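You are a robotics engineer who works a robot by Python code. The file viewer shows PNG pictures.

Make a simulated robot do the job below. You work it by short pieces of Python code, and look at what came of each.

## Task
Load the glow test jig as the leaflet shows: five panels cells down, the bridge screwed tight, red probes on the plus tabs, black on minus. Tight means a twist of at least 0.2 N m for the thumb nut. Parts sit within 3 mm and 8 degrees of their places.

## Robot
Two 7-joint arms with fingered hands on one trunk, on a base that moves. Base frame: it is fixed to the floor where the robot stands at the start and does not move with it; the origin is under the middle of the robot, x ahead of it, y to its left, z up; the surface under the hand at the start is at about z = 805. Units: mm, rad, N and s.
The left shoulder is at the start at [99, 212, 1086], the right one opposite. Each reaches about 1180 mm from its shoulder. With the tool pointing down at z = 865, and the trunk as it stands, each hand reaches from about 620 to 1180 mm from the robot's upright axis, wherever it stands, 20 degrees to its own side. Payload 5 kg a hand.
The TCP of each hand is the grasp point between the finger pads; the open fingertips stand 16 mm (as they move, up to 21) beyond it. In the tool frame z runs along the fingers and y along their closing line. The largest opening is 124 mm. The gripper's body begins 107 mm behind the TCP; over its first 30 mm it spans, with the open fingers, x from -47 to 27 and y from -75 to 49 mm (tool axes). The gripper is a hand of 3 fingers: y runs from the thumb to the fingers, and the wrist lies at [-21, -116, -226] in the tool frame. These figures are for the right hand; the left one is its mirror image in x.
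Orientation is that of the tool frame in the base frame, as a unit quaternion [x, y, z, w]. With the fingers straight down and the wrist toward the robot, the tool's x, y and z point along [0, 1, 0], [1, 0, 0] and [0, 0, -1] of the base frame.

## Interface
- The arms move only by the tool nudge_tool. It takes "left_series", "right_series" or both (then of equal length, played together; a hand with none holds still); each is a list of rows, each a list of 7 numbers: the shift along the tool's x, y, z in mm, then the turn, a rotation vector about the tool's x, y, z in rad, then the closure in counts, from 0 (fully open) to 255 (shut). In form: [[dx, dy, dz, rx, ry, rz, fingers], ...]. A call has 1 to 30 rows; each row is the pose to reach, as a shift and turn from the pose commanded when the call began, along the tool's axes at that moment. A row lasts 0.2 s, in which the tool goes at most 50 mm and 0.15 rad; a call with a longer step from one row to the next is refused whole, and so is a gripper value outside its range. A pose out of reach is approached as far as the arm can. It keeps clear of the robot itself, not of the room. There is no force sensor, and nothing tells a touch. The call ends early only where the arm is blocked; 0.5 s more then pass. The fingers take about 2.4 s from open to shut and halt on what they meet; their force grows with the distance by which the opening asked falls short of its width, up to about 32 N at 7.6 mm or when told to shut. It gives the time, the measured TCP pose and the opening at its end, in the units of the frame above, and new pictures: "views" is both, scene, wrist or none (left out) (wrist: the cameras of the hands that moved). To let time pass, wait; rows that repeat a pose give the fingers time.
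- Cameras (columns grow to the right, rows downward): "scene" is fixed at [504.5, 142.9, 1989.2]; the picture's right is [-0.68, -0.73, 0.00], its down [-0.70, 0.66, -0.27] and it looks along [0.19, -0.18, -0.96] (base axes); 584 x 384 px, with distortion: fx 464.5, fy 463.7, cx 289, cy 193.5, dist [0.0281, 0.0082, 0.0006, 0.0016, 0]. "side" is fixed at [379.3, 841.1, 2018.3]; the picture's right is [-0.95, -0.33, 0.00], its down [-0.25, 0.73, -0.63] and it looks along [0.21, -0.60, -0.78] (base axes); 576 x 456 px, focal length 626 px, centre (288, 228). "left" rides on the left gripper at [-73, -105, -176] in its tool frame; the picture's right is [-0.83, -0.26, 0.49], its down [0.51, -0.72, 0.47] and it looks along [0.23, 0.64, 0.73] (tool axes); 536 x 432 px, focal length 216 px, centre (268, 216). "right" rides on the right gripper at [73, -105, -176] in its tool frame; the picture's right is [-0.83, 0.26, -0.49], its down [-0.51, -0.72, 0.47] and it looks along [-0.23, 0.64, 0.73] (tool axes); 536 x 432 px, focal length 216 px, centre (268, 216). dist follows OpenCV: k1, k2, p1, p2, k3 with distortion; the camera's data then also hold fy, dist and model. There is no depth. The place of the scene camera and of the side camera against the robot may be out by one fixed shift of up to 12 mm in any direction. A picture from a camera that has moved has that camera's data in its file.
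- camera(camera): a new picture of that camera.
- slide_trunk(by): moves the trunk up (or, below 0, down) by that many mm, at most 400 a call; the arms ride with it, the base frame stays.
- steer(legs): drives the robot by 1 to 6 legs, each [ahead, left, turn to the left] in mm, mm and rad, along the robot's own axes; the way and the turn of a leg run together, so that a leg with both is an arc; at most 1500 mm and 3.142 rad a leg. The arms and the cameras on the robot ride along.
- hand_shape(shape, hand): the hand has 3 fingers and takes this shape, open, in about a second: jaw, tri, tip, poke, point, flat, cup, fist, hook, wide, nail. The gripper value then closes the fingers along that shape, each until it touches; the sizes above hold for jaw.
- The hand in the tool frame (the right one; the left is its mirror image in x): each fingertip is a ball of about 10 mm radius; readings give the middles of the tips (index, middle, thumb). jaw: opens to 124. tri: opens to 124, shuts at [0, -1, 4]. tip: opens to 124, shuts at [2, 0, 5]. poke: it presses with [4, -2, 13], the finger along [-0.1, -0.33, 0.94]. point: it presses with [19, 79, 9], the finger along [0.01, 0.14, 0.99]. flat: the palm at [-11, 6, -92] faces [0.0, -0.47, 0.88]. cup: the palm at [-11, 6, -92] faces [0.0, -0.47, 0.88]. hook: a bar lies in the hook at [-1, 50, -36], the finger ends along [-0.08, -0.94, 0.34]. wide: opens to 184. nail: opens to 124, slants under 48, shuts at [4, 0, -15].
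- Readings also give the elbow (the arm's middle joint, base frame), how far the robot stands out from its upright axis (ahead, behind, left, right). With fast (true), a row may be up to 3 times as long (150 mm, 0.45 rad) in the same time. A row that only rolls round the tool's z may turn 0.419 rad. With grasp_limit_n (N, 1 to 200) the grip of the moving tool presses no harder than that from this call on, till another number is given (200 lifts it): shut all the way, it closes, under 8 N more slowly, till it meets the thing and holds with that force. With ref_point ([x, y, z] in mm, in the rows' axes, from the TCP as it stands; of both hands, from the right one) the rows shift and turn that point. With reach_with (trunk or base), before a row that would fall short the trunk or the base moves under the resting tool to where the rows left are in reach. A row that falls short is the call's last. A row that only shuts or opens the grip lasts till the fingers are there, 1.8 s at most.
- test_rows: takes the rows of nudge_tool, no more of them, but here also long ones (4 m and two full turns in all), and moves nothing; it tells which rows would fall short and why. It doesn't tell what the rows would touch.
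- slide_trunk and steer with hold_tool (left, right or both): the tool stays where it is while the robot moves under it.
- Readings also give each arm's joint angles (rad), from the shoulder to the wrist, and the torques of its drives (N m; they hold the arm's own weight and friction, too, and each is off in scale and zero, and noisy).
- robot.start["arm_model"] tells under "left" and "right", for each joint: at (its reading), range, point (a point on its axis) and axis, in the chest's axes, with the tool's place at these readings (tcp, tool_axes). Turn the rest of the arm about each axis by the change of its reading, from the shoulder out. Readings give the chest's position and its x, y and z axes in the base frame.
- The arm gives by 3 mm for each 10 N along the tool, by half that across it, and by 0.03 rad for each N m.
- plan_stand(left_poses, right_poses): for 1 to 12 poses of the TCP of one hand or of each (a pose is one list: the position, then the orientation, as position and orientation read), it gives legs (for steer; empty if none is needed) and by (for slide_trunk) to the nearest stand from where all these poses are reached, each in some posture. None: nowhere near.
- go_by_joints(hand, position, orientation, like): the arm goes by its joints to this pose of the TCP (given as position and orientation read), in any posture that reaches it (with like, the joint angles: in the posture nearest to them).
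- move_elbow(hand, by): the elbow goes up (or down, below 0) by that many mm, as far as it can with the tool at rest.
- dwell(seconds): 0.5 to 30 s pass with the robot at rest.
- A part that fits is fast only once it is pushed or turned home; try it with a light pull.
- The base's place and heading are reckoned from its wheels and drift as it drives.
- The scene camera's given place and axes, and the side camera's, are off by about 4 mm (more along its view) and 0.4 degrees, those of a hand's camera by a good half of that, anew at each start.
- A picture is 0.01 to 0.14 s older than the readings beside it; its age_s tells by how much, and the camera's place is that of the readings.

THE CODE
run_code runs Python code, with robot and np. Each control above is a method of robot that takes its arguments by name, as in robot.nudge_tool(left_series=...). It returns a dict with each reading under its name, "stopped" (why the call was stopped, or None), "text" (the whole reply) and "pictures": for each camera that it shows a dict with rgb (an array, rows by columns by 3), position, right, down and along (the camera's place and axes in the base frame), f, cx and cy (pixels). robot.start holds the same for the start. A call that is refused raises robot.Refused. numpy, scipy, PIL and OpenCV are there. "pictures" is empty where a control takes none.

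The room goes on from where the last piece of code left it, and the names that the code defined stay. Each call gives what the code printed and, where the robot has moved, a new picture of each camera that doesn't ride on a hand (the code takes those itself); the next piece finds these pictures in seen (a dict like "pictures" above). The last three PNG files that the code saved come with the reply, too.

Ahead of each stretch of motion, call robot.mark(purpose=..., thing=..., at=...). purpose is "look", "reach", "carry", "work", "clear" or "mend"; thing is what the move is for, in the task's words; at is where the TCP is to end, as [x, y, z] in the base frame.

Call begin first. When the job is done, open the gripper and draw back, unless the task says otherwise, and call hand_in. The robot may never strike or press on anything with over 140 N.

Request:
begin()

```text
The code runs in /workdir/runs/start0.
time: 0.0
left_position: [646.1, 229.7, 1101.5]
left_orientation: [0.707, 0.708, 0.0, 0.0]
left_finger_gap: 123.6
left_shape: jaw
left_fingertips: [[-8.7, 71.3, 4.6], [16.3, 71.1, 4.6], [0.5, -72.3, 1.7]]
left_joint angles: [1.934, 0.855, -0.606, 2.168, 1.187, -2.011, 0.944]
left_joint torques: [33.2, 5.23, 11.3, -0.75, -1.07, 0.92, -0.06]
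left_elbow: [425.4, 559.0, 1027.4]
right_position: [620.2, -310.2, 1134.6]
right_orientation: [0.708, 0.707, 0.0, 0.0]
right_finger_gap: 123.5
right_shape: jaw
right_fingertips: [[9.3, 71.4, 4.4], [-15.7, 72.2, 4.6], [1.0, -72.6, 1.6]]
right_joint angles: [1.937, 1.023, -0.517, 2.145, -1.831, 1.972, -2.311]
right_joint torques: [29.73, 5.74, 16.58, 0.08, -0.81, -1.44, 0.04]
right_elbow: [363.9, -613.4, 1047.7]
trunk travel left (down, up): [-275.0, 288.0]
robot x, y, heading: [-0.9, -1.4, -0.002]
stands out: [741.0, 297.0, 655.0, 708.0]
chest position: [83.0, 0.0, 1097.6]
chest axes: [[0.8074, 0.0, -0.59], [0.0, 1.0, 0.0], [0.59, 0.0, 0.8074]]
at 0 s; pictures: scene, side
```

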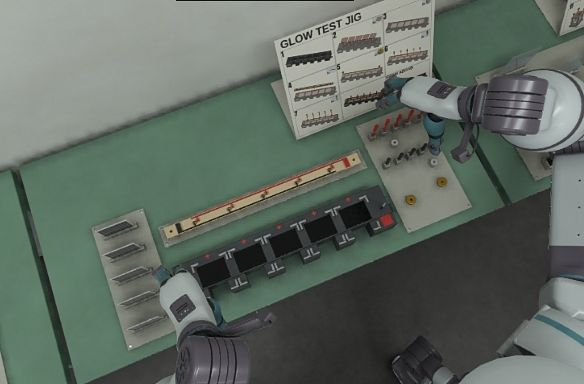

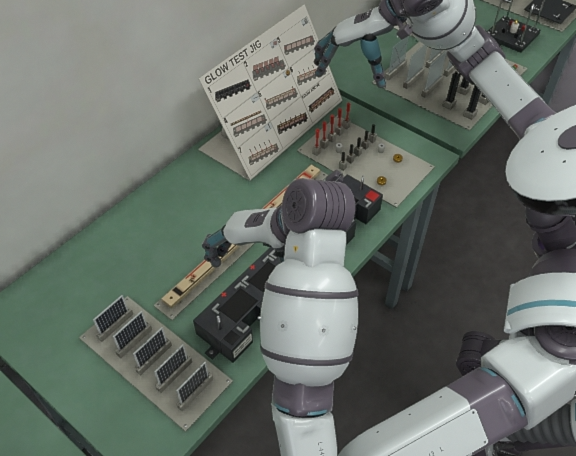

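```python
from PIL import Image
import cv2, json
print(robot.start.keys())
P={}
for c in ['scene','side','left','right']:
    r=robot.camera(camera=c)
    p=r['pictures'][c]; P[c]=p
    print(c,{k:(v if k!='rgb' else v.shape) for k,v in p.items()})
def save(img,name,s=2,box=None):
    if box is not None:
        img=img[box[1]:box[3],box[0]:box[2]]
    Image.fromarray(cv2.resize(img,None,fx=s,fy=s,interpolation=cv2.INTER_CUBIC)).save(name)
save(P['left']['rgb'],'l.png');save(P['right']['rgb'],'r.png');save(P['scene']['rgb'],'s.png',5,(265,0,475,160))
print(robot.start['arm_model'])
```

```text
dict_keys(['stopped', 'text', 'time', 'left_position', 'left_orientation', 'left_finger_gap', 'left_shape', 'left_fingertips', 'left_joint angles', 'left_joint torques', 'left_elbow', 'right_position', 'right_orientation', 'right_finger_gap', 'right_shape', 'right_fingertips', 'right_joint angles', 'right_joint torques', 'right_elbow', 'trunk travel left (down, up)', 'robot x, y, heading', 'stands out', 'chest position', 'chest axes', 'pictures', 'arm_model'])
scene {'position': array([ 504.5,  142.9, 1989.2]), 'right': array([-0.6824, -0.731 ,  0.    ]), 'down': array([-0.7046,  0.6578, -0.2661]), 'along': array([ 0.1945, -0.1816, -0.9639]), 'f': 464.5, 'cx': 289.0, 'cy': 193.5, 'fy': 463.7, 'dist': array([0.0281, 0.0082, 0.0006, 0.0016, 0.    ]), 'model': 'radial', 'age_s': 0.096, 'rgb': (384, 584, 3)}
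side {'position': array([ 379.3,  841.1, 2018.3]), 'right': array([-0.9454, -0.326 ,  0.    ]), 'down': array([-0.2529,  0.7335, -0.6309]), 'along': array([ 0.2057, -0.5965, -0.7758]), 'f': 626.4, 'cx': 288.0, 'cy': 228.0, 'age_s': 0.113, 'rgb': (456, 576, 3)}
left {'position': array([ 542.1,  155. , 1275.4]), 'right': array([-0.2619, -0.8313, -0.4902]), 'down': array([-0.7212,  0.5062, -0.4731]), 'along': array([ 0.6413,  0.2296, -0.7321]), 'f': 216.0, 'cx': 268.0, 'cy': 216.0, 'age_s': 0.056, 'rgb': (432, 536, 3)}
right {'position': array([ 514.8, -236.9, 1310.4]), 'right': array([ 0.2594, -0.8305,  0.4929]), 'down': array([-0.7216, -0.5059, -0.4727]), 'along': array([ 0.6419, -0.233 , -0.7305]), 'f': 216.0, 'cx': 268.0, 'cy': 216.0, 'age_s': 0.026, 'rgb': (432, 536, 3)}
{'left': {'at': [1.934, 0.85591, -0.60615, 2.16787, 1.18752, -2.0101, 0.94492], 'range': [[-1.15192, 2.96706], [-0.40143, 2.56563], [-2.56563, 2.56563], [0.03491, 2.51327], [-2.86234, 2.86234], [-2.00713, 2.00713], [-3.00197, 3.00197]], 'point': [[20.0, 127.9, 0.0], [20.0, 211.7, 0.0], [107.9, 320.1, 33.4], [317.1, 559.6, 144.5], [301.7, 470.8, 259.1], [225.6, 250.6, 448.5], [278.2, 250.6, 432.6]], 'axis': [[0.0, -1.0, 0.0], [-0.3553, 0.0, 0.9347], [-0.6127, -0.7552, -0.2329], [0.7826, -0.5387, -0.312], [0.2534, 0.7335, -0.6307], [-0.2348, -0.5859, -0.7756], [-0.9571, 0.0, 0.2897]], 'slides': [False, False, False, False, False, False, False], 'tcp': [452.1, 229.3, 334.8], 'tool_axes': [[0.0, 1.0, 0.0], [0.8074, 0.0, 0.59], [0.59, 0.0, -0.8074]]}, 'right': {'at': [1.93732, 1.02346, -0.51732, 2.14536, -1.83137, 1.97187, -2.31047], 'range': [[-1.15192, 2.96706], [-0.40143, 2.56563], [-2.56563, 2.56563], [0.03491, 2.51327], [-2.86234, 2.86234], [-2.00713, 2.00713], [-3.00197, 3.00197]], 'point': [[20.0, -128.0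, 0.0], [20.0, -211.7, 0.0], [89.7, -334.3, 26.8], [255.4, -611.0, 123.8], [244.2, -535.6, 248.1], [185.8, -331.4, 460.3], [238.4, -331.4, 444.5]], 'axis': [[0.0, -1.0, 0.0], [0.3584, 0.0, -0.9336], [0.4858, -0.8539, 0.1865], [-0.8701, -0.4523, 0.1958], [-0.1945, 0.6801, 0.7069], [-0.2134, 0.674, -0.7072], [0.9573, -0.0001, -0.289]], 'slides': [False, False, False, False, False, False, False], 'tcp': [412.4, -310.1, 346.8], 'tool_axes': [[0.0001, 1.0, -0.0001], [0.8069, 0.0, 0.5906], [0.5906, -0.0001, -0.8069]]}}
at 0 s; pictures: l.png, r.png, s.png
```

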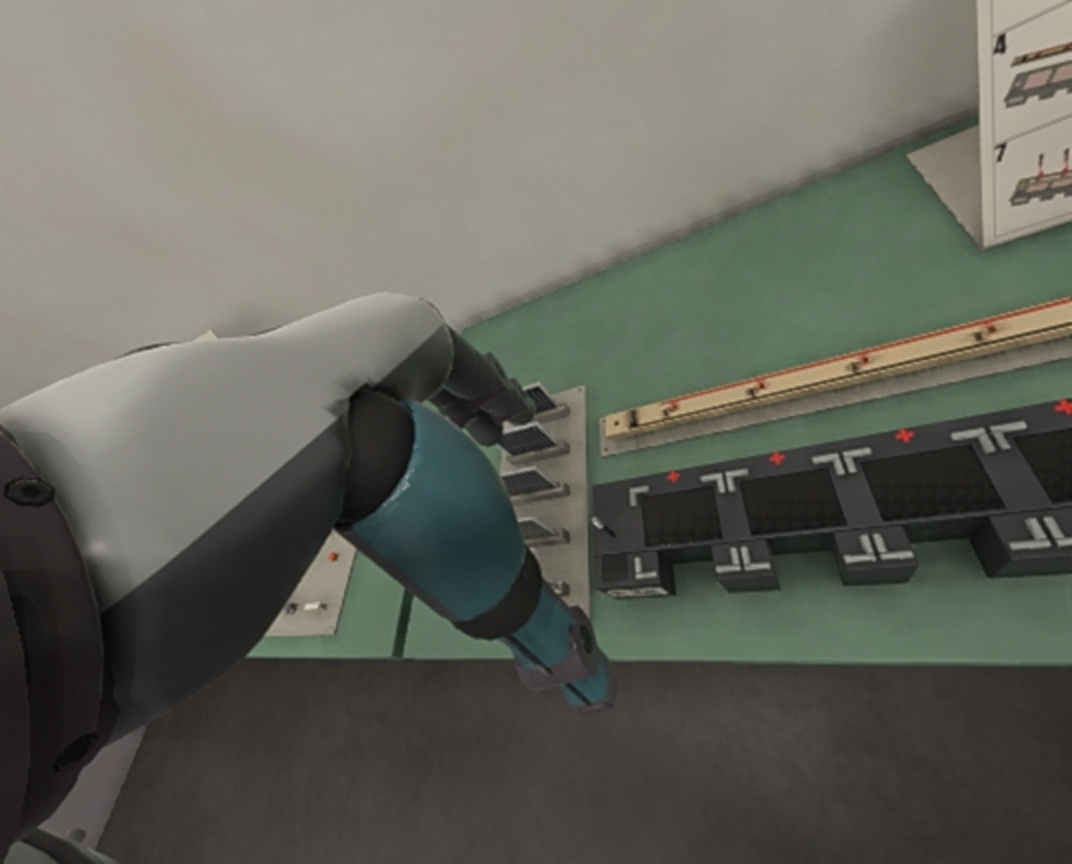

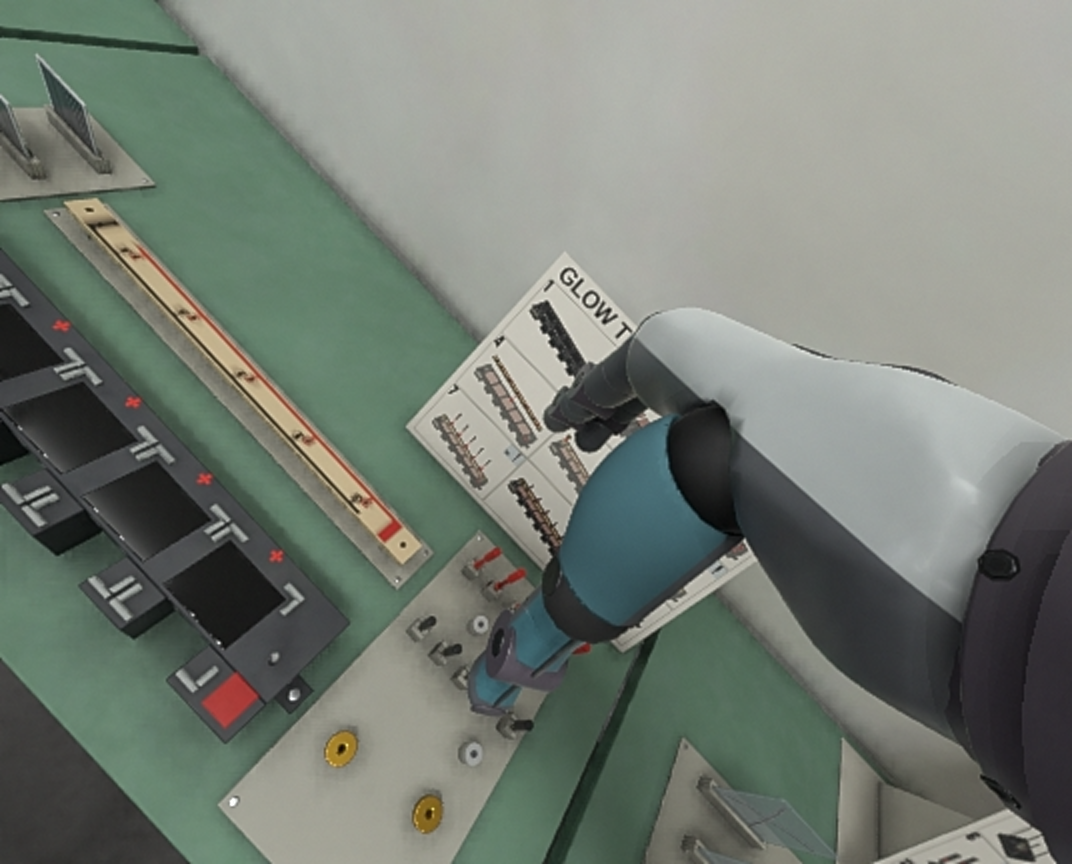

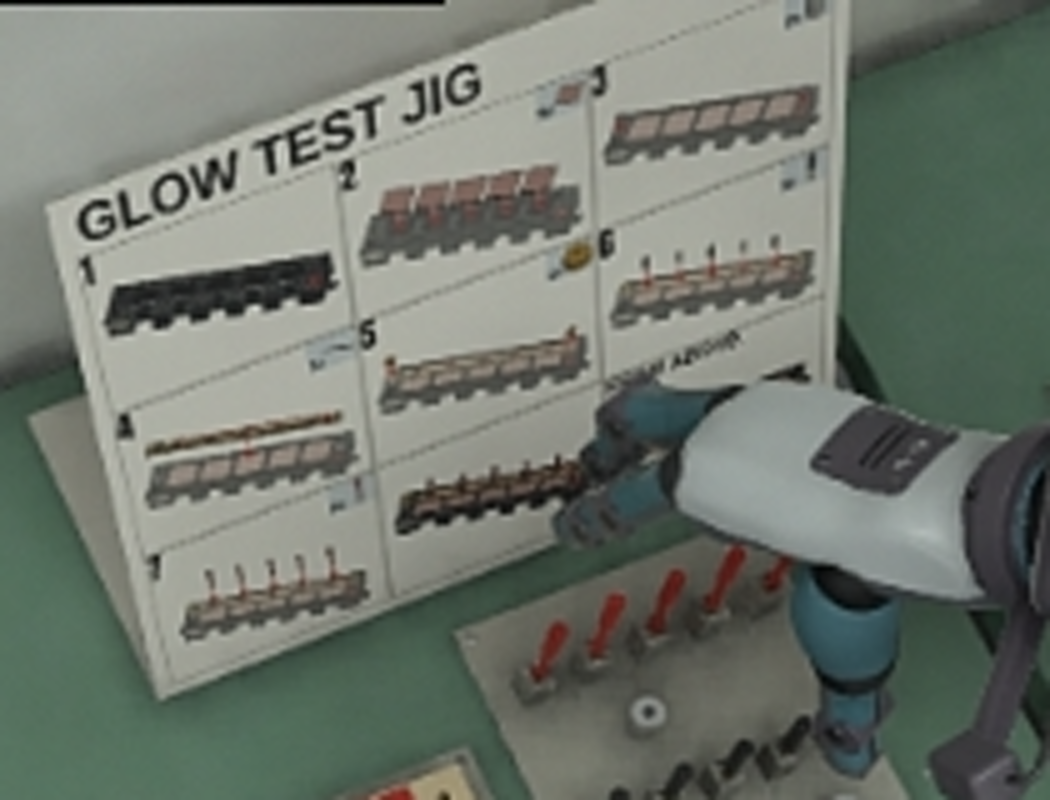

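```python
save(P['side']['rgb'],'a.png',6,(190,0,360,185))
save(P['scene']['rgb'],'b.png',4,(80,140,340,360))
save(P['scene']['rgb'],'c.png',5,(280,95,490,280))
```

```text
at 0 s; pictures: a.png, b.png, c.png
```

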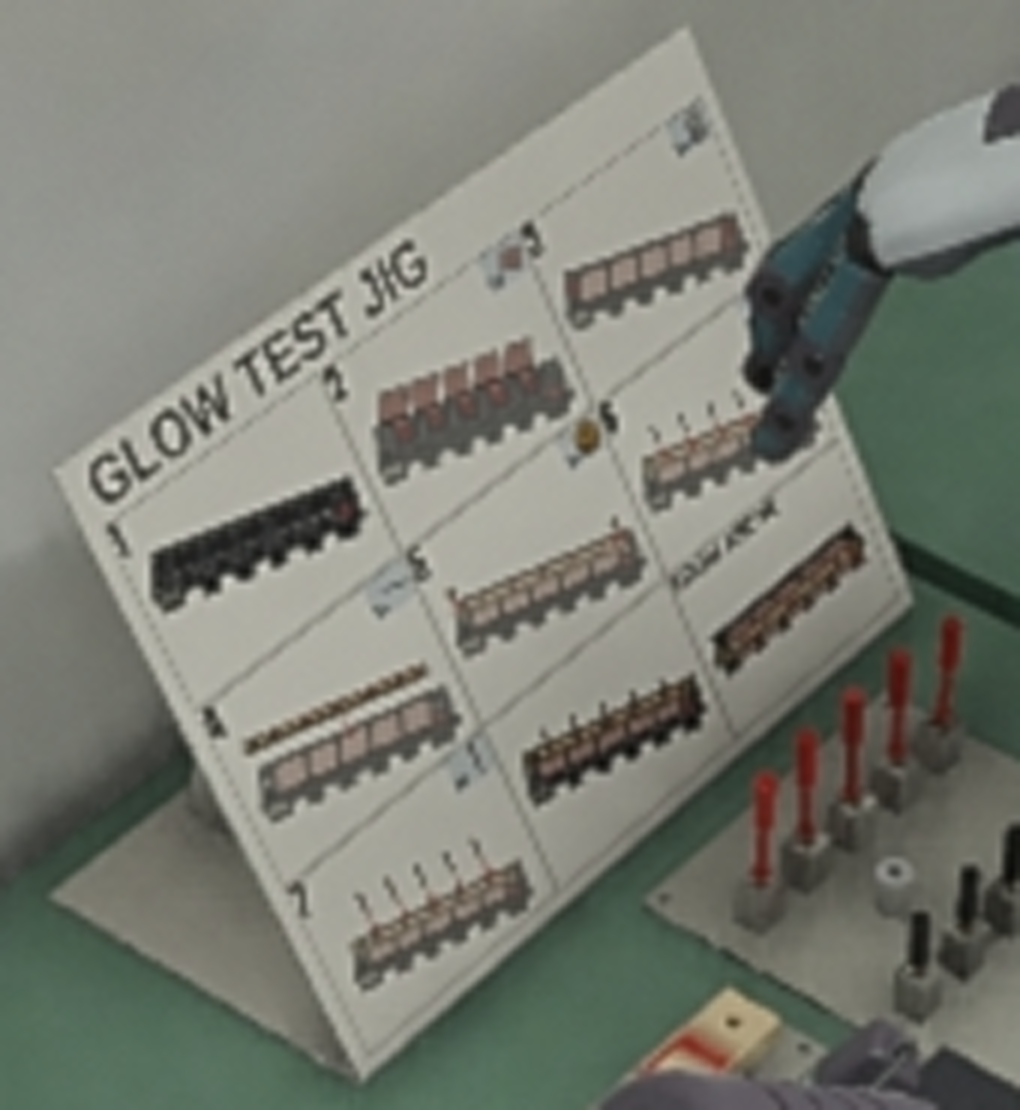

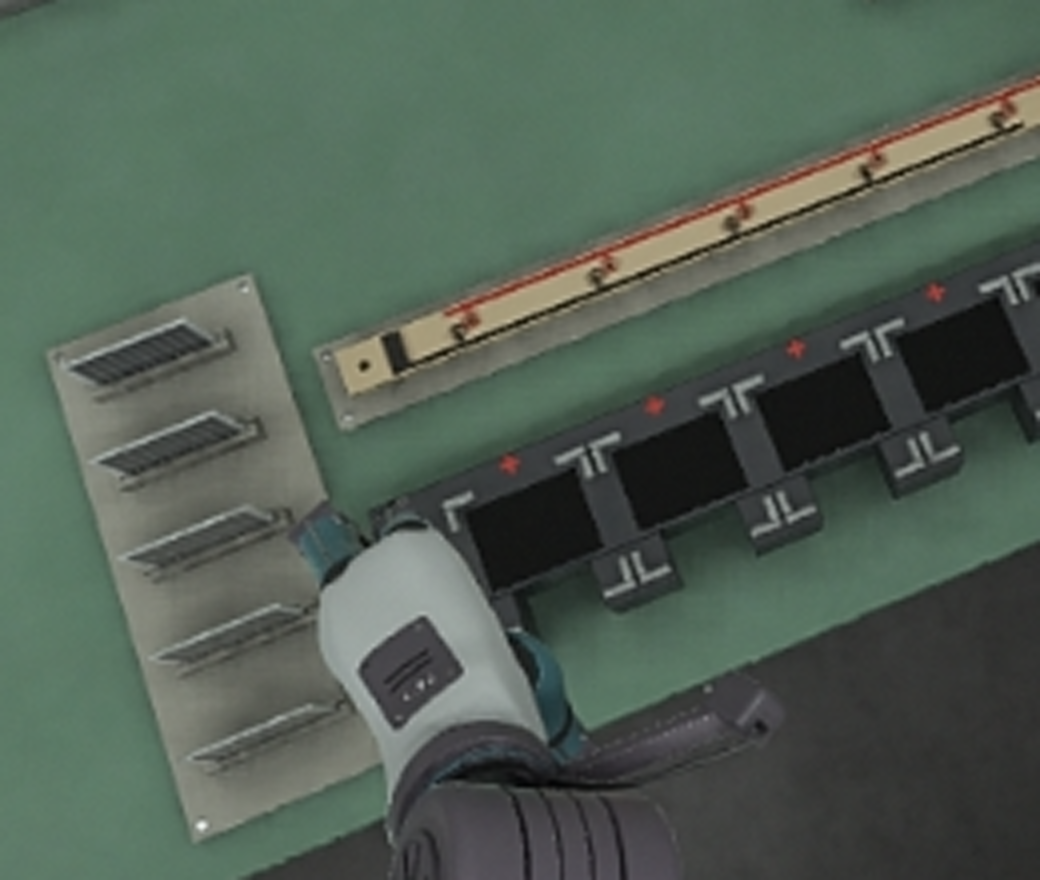

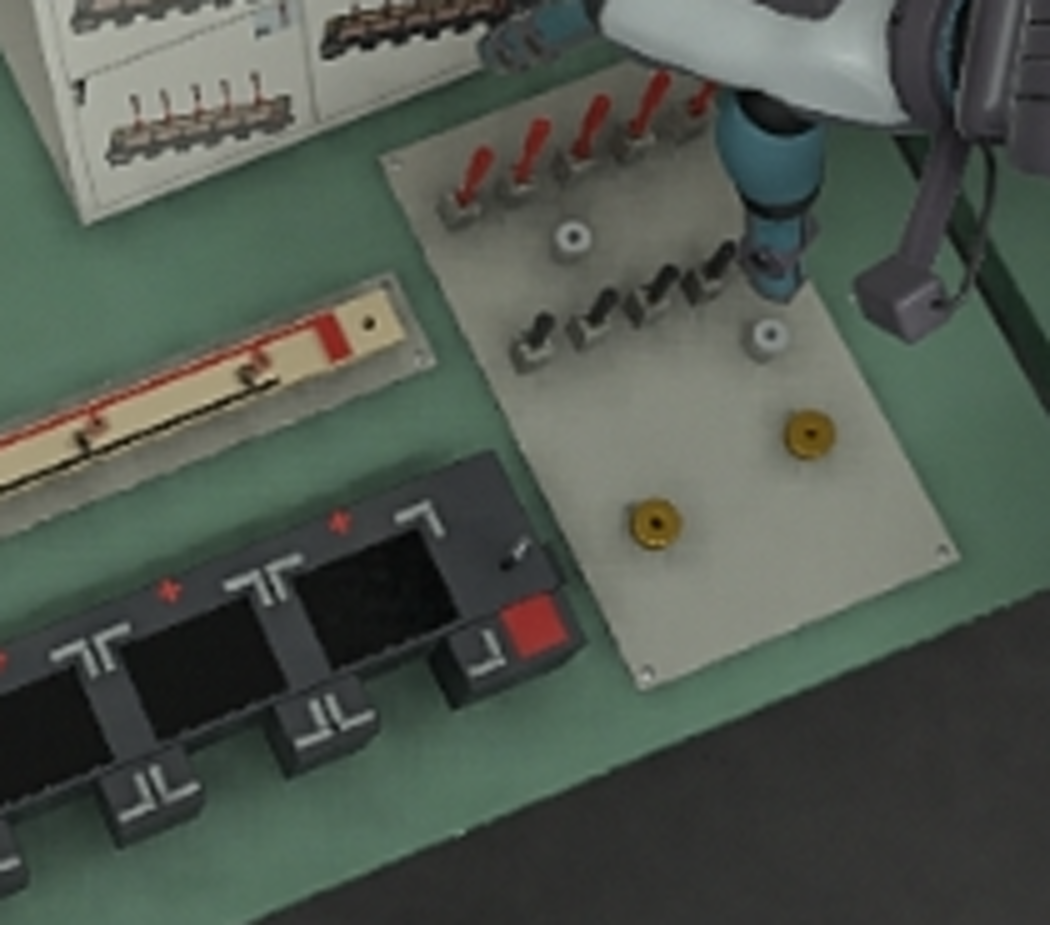

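```python
from scipy.spatial.transform import Rotation as Rot
def proj(p,X):
    X=np.asarray(X,float); d=X-p['position']
    x=d@p['right']; y=d@p['down']; z=d@p['along']
    x=x/z;y=y/z
    if 'dist' in p and p['dist'] is not None:
        k1,k2,p1,p2,k3=p['dist']; r2=x*x+y*y; k=1+k1*r2+k2*r2*r2+k3*r2**3
        x,y=x*k+2*p1*x*y+p2*(r2+2*x*x), y*k+p1*(r2+2*y*y)+2*p2*x*y
    return np.stack([p['cx']+p['f']*x,p['cy']+p.get('fy',p['f'])*y],-1)
def ray(p,uv):
    x=(uv[0]-p['cx'])/p['f']; y=(uv[1]-p['cy'])/p.get('fy',p['f'])
    if 'dist' in p and p['dist'] is not None:
        k1,k2,p1,p2,k3=p['dist']; x0,y0=x,y
        for i in range(10):
            r2=x*x+y*y; k=1+k1*r2+k2*r2*r2+k3*r2**3
            x,y=(x0-(2*p1*x*y+p2*(r2+2*x*x)))/k,(y0-(p1*(r2+2*y*y)+2*p2*x*y))/k
    d=p['along']+x*p['right']+y*p['down']; return d/np.linalg.norm(d)
def onz(p,uv,z):
    d=ray(p,uv); return p['position']+d*(z-p['position'][2])/d[2]
def tri(obs):
    A=np.zeros((3,3));b=np.zeros(3)
    for p,uv in obs:
        d=ray(p,uv); M=np.eye(3)-np.outer(d,d); A+=M;b+=M@p['position']
    X=np.linalg.solve(A,b)
    return X,[np.round(proj(p,X)-np.array(uv),1) for p,uv in obs]
def ortho(p,z,xr,yr,s=1.0,grid=50):
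    xs=np.arange(xr[1],xr[0],-1/s); ys=np.arange(yr[1],yr[0],-1/s)
    Y,X=np.meshgrid(ys,xs)
    uv=proj(p,np.stack([X,Y,np.full_like(X,z)],-1)).astype(np.float32)
    im=cv2.remap(p['rgb'],uv[...,0],uv[...,1],cv2.INTER_CUBIC)
    if grid:
        for x in range(int(np.ceil(xr[0]/grid))*grid,int(xr[1]),grid):
            r=int((xr[1]-x)*s); cv2.line(im,(0,r),(12,r),(255,255,0),1); cv2.putText(im,str(x),(14,r+4),0,0.4,(255,255,0),1)
        for y in range(int(np.ceil(yr[0]/grid))*grid,int(yr[1]),grid):
            c=int((yr[1]-y)*s); cv2.line(im,(c,0),(c,12),(255,255,0),1); cv2.putText(im,str(y),(c-12,24),0,0.4,(255,255,0),1)
    return im
Image.fromarray(ortho(P['scene'],805,(250,1250),(-550,650),1.0)).save('a.png')
Image.fromarray(ortho(P['side'],805,(250,1250),(-550,650),1.0)).save('b.png')
Image.fromarray(ortho(P['right'],805,(250,1250),(-550,650),1.0)).save('c.png')
```

```text
at 0 s; pictures: a.png, b.png, c.png
```

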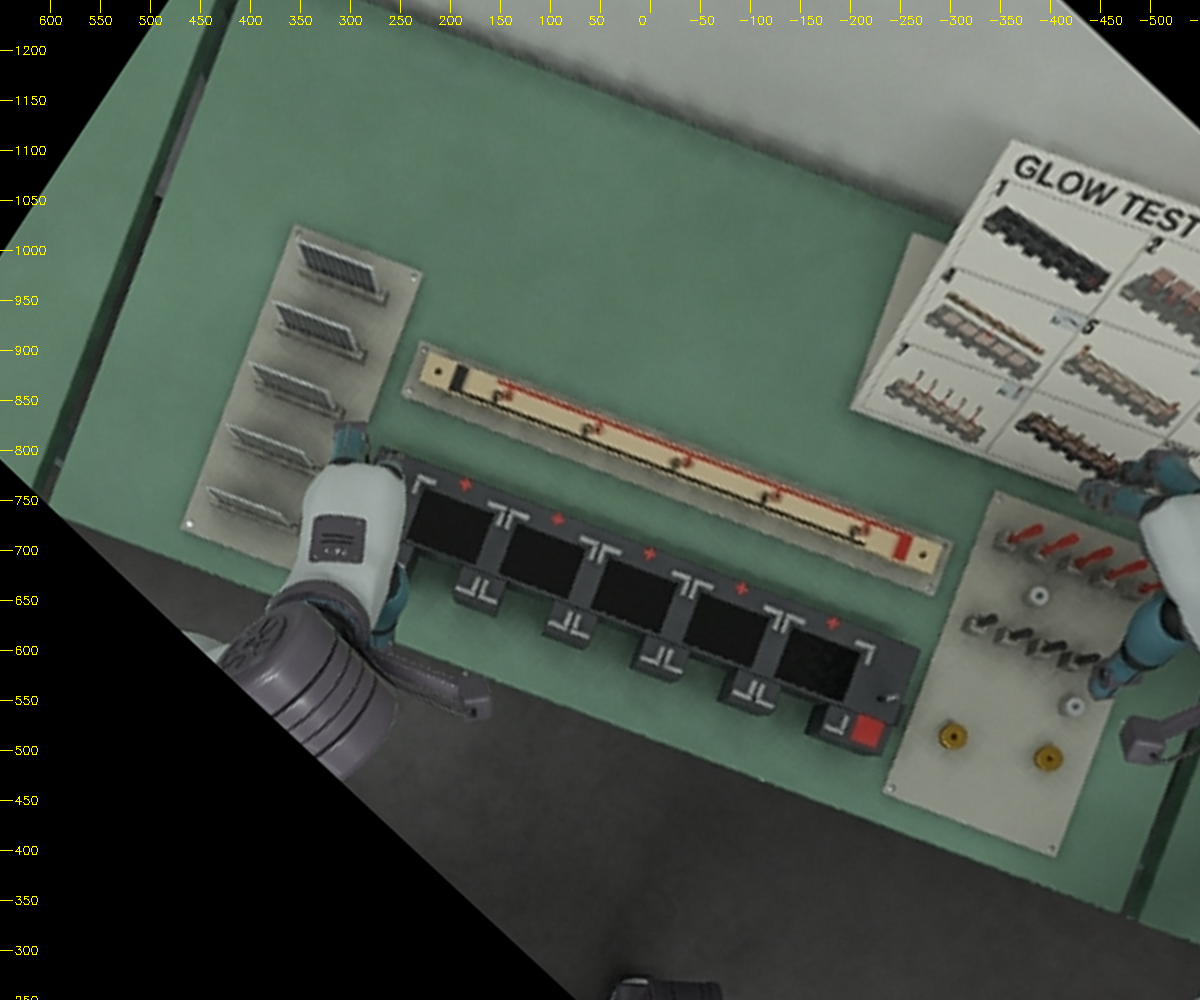

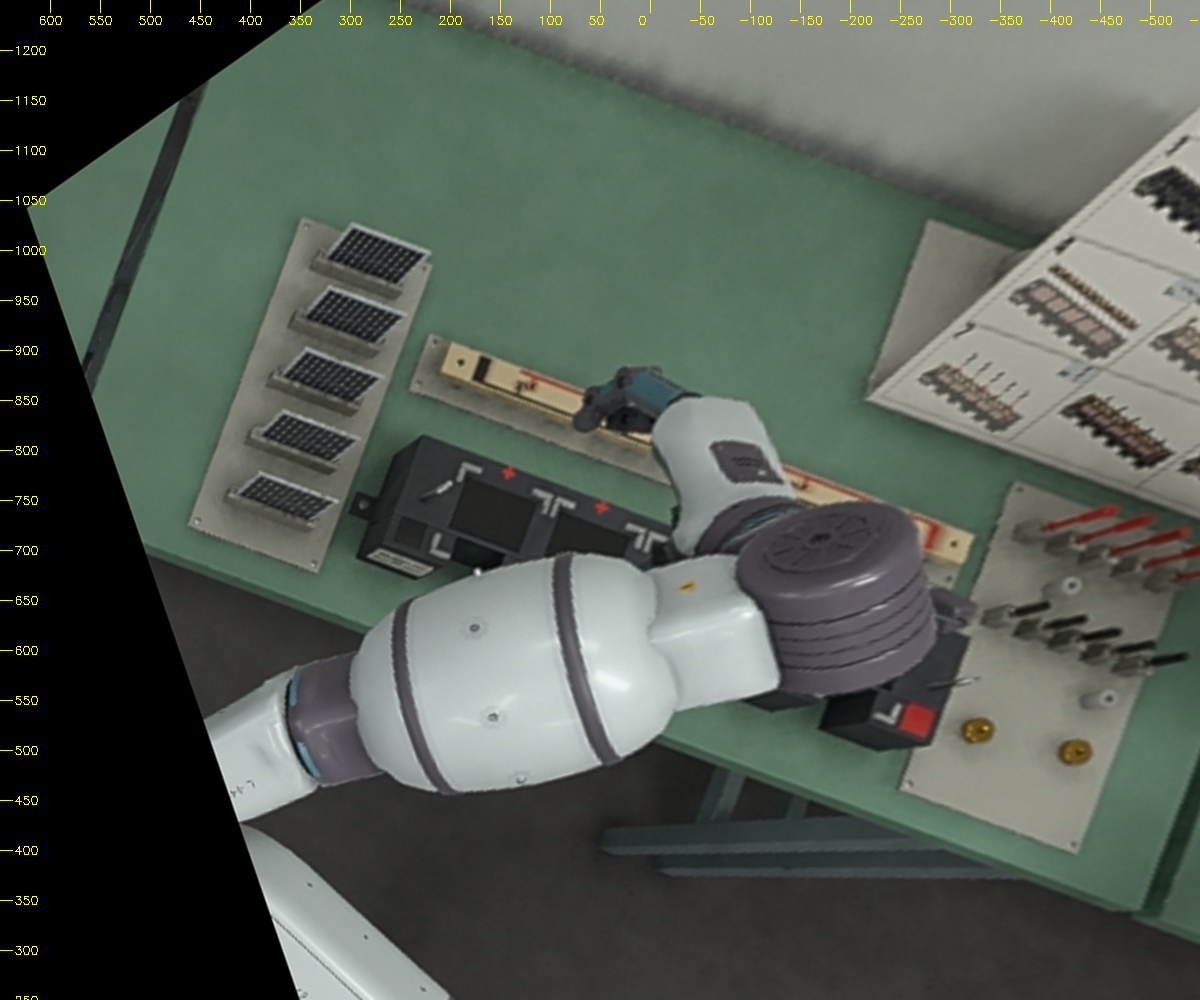

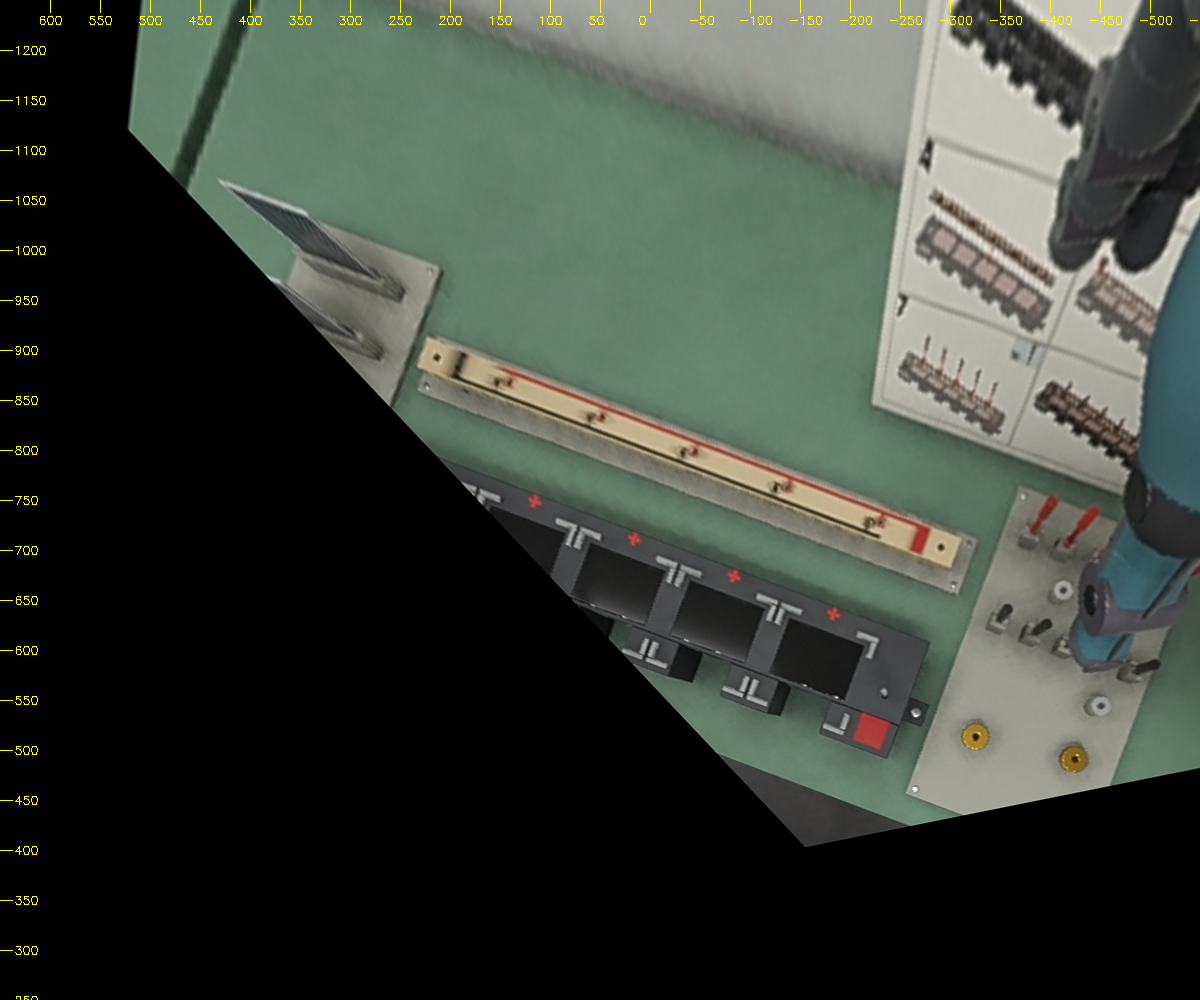

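```python
def zoom(p,box,s,name=None,pts=None,step=10,gain=1.0):
    img=p['rgb'] if isinstance(p,dict) else p
    x0,y0,x1,y1=box
    W=int((x1-x0)*s);H=int((y1-y0)*s)
    U,V=np.meshgrid(x0+np.arange(W)/s,y0+np.arange(H)/s)
    im=cv2.remap(img,U.astype(np.float32),V.astype(np.float32),cv2.INTER_CUBIC)
    if gain!=1.0: im=(255*(im/255.0)**(1/gain)).astype(np.uint8)
    for x in range(int(np.ceil(x0/step))*step,int(x1),step):
        c=int((x-x0)*s); cv2.line(im,(c,0),(c,6),(255,255,0),1); cv2.putText(im,str(x),(c-10,18),0,0.35,(255,255,0),1)
    for y in range(int(np.ceil(y0/step))*step,int(y1),step):
        r=int((y-y0)*s); cv2.line(im,(0,r),(6,r),(255,255,0),1); cv2.putText(im,str(y),(8,r+4),0,0.35,(255,255,0),1)
    if pts is not None:
        for q in np.array(pts).reshape(-1,2):
            cv2.drawMarker(im,(int(round((q[0]-x0)*s)),int(round((q[1]-y0)*s))),(0,255,255),cv2.MARKER_CROSS,7,1)
    if name: Image.fromarray(im).save(name)
    return im
zoom(P['side'],(70,240,290,440),5,'a.png',gain=1.3)
zoom(P['left'],(240,160,460,330),5,'b.png',gain=1.3)
zoom(P['right'],(0,220,280,420),4,'c.png',gain=1.3);
```

```text
at 0 s; pictures: a.png, b.png, c.png
```

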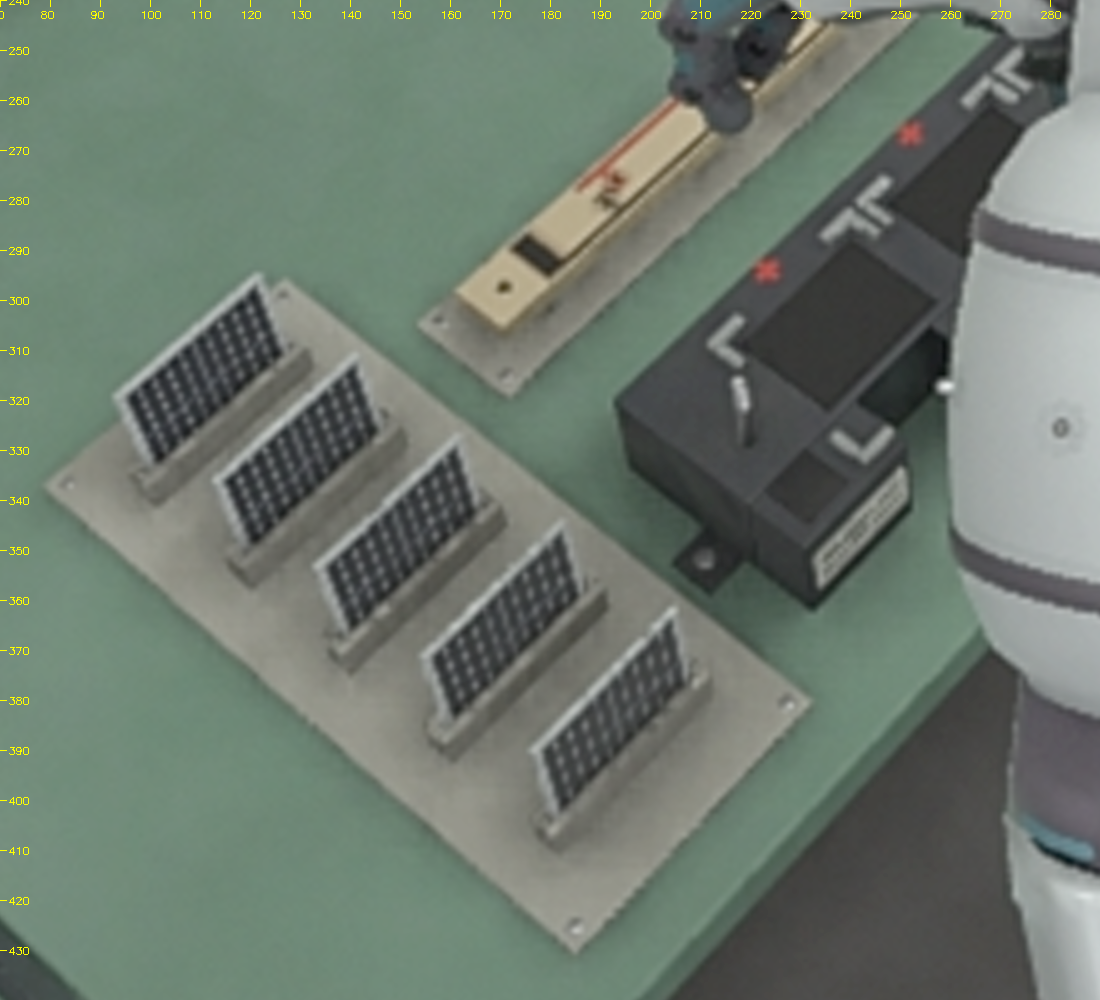

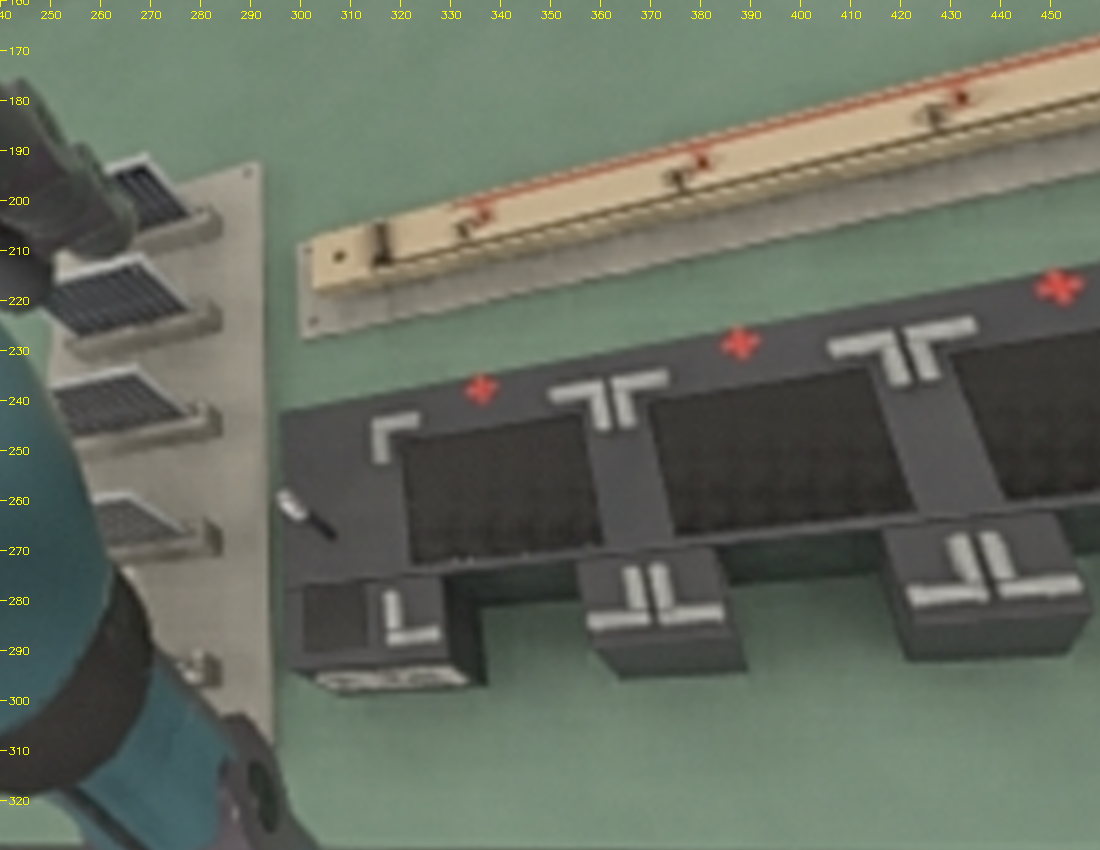

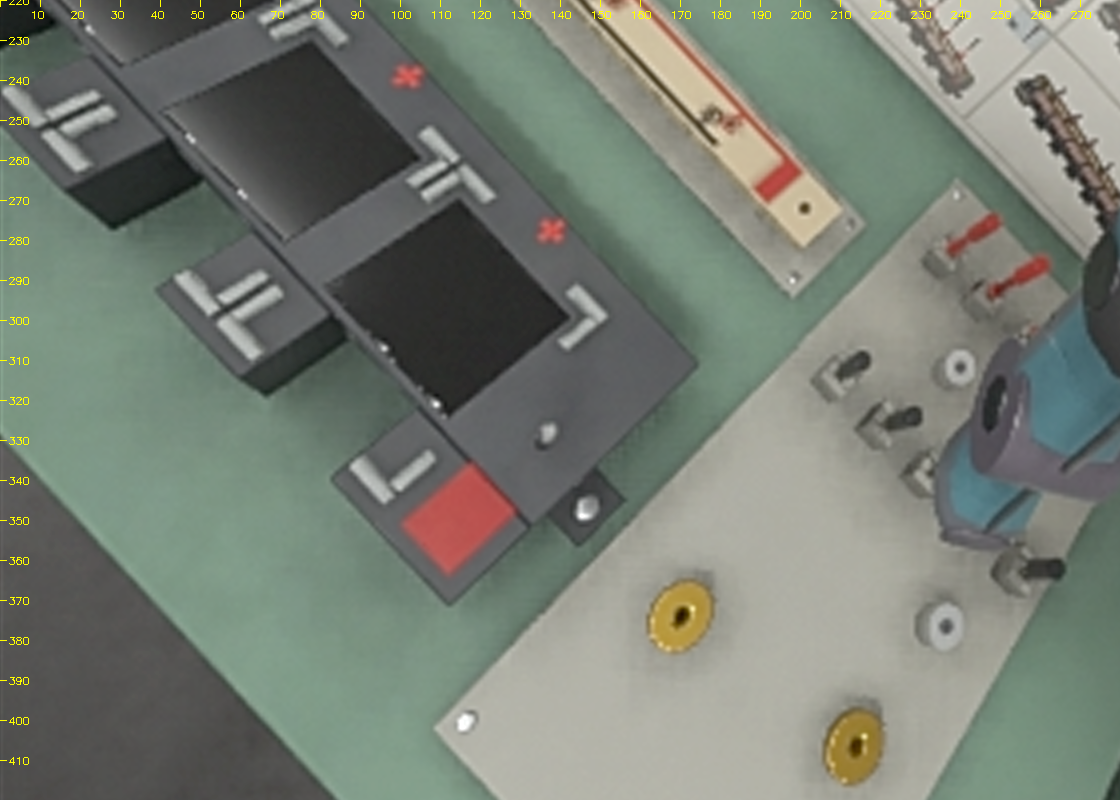

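```python
zoom(P['scene'],(85,200,265,355),6,'a.png',gain=1.3)
zoom(P['scene'],(320,110,480,250),7,'b.png',gain=1.3)
zoom(P['side'],(290,90,440,230),7,'c.png',gain=1.3);
```

```text
at 0 s; pictures: a.png, b.png, c.png
```

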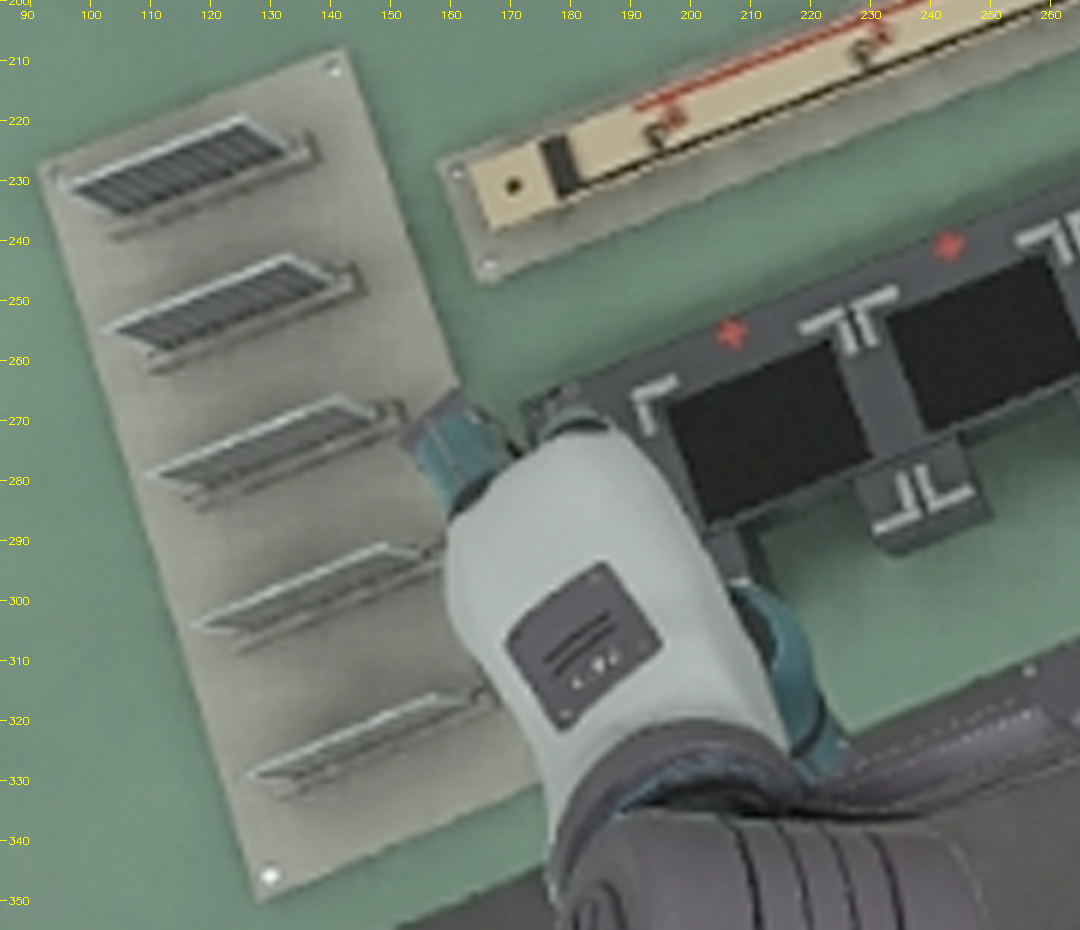

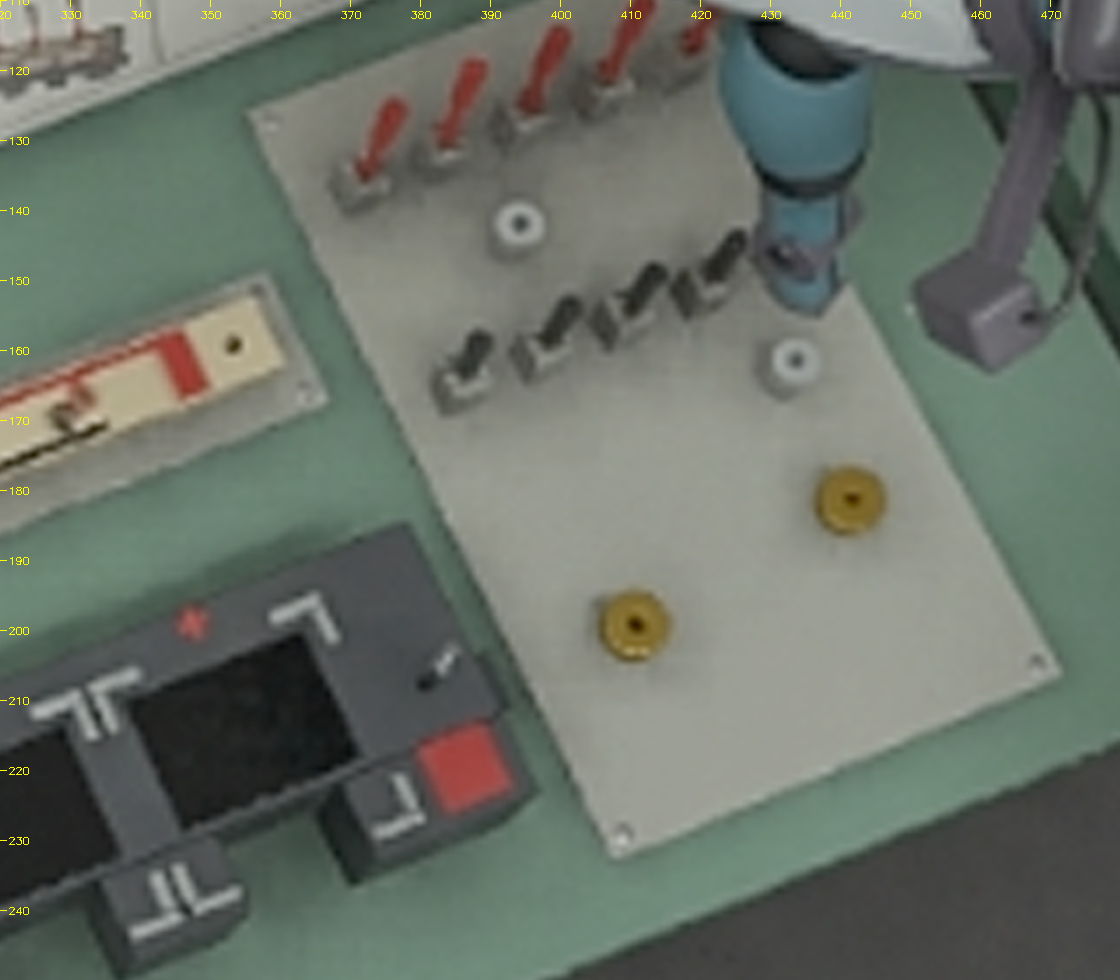

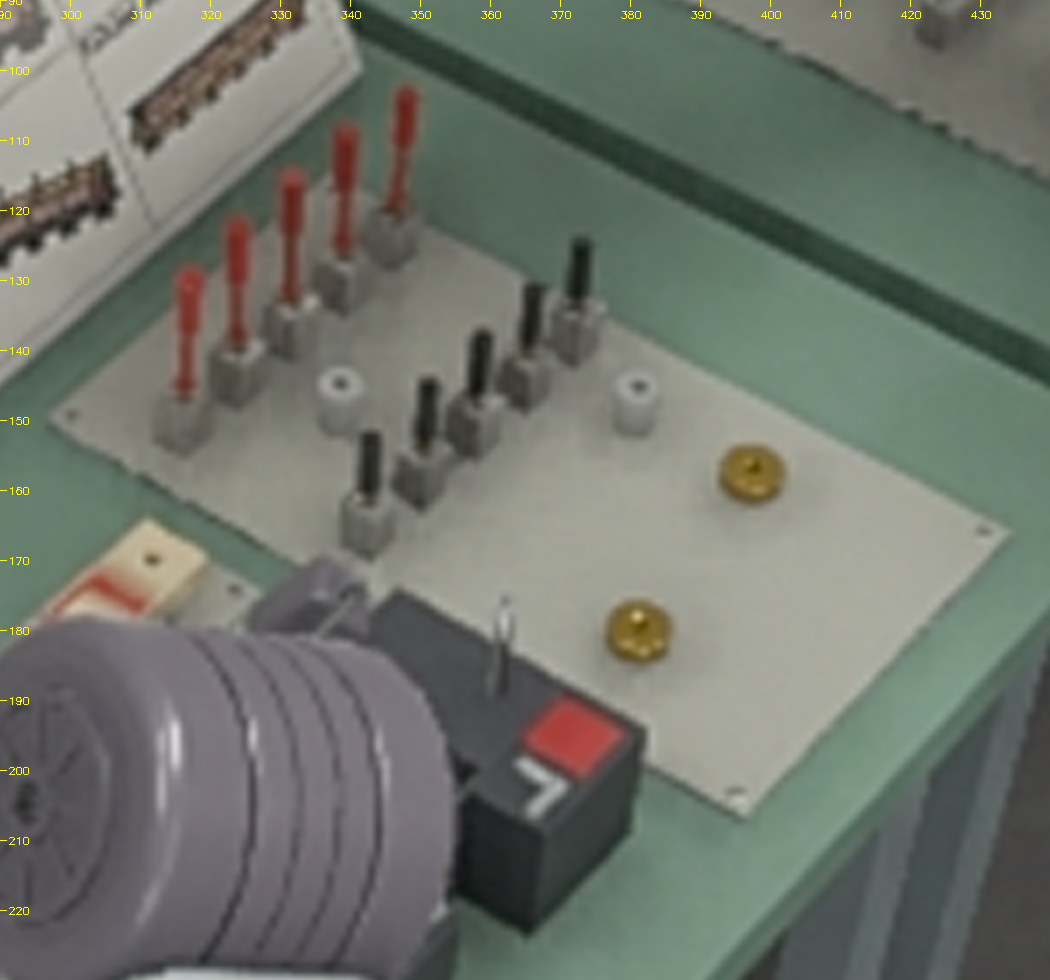

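```python
zoom(P['right'],(0,15,150,215),5,'a.png',gain=1.3)
zoom(P['left'],(420,100,536,310),5,'b.png',gain=1.3)
```

```text
at 0 s; pictures: a.png, b.png
```

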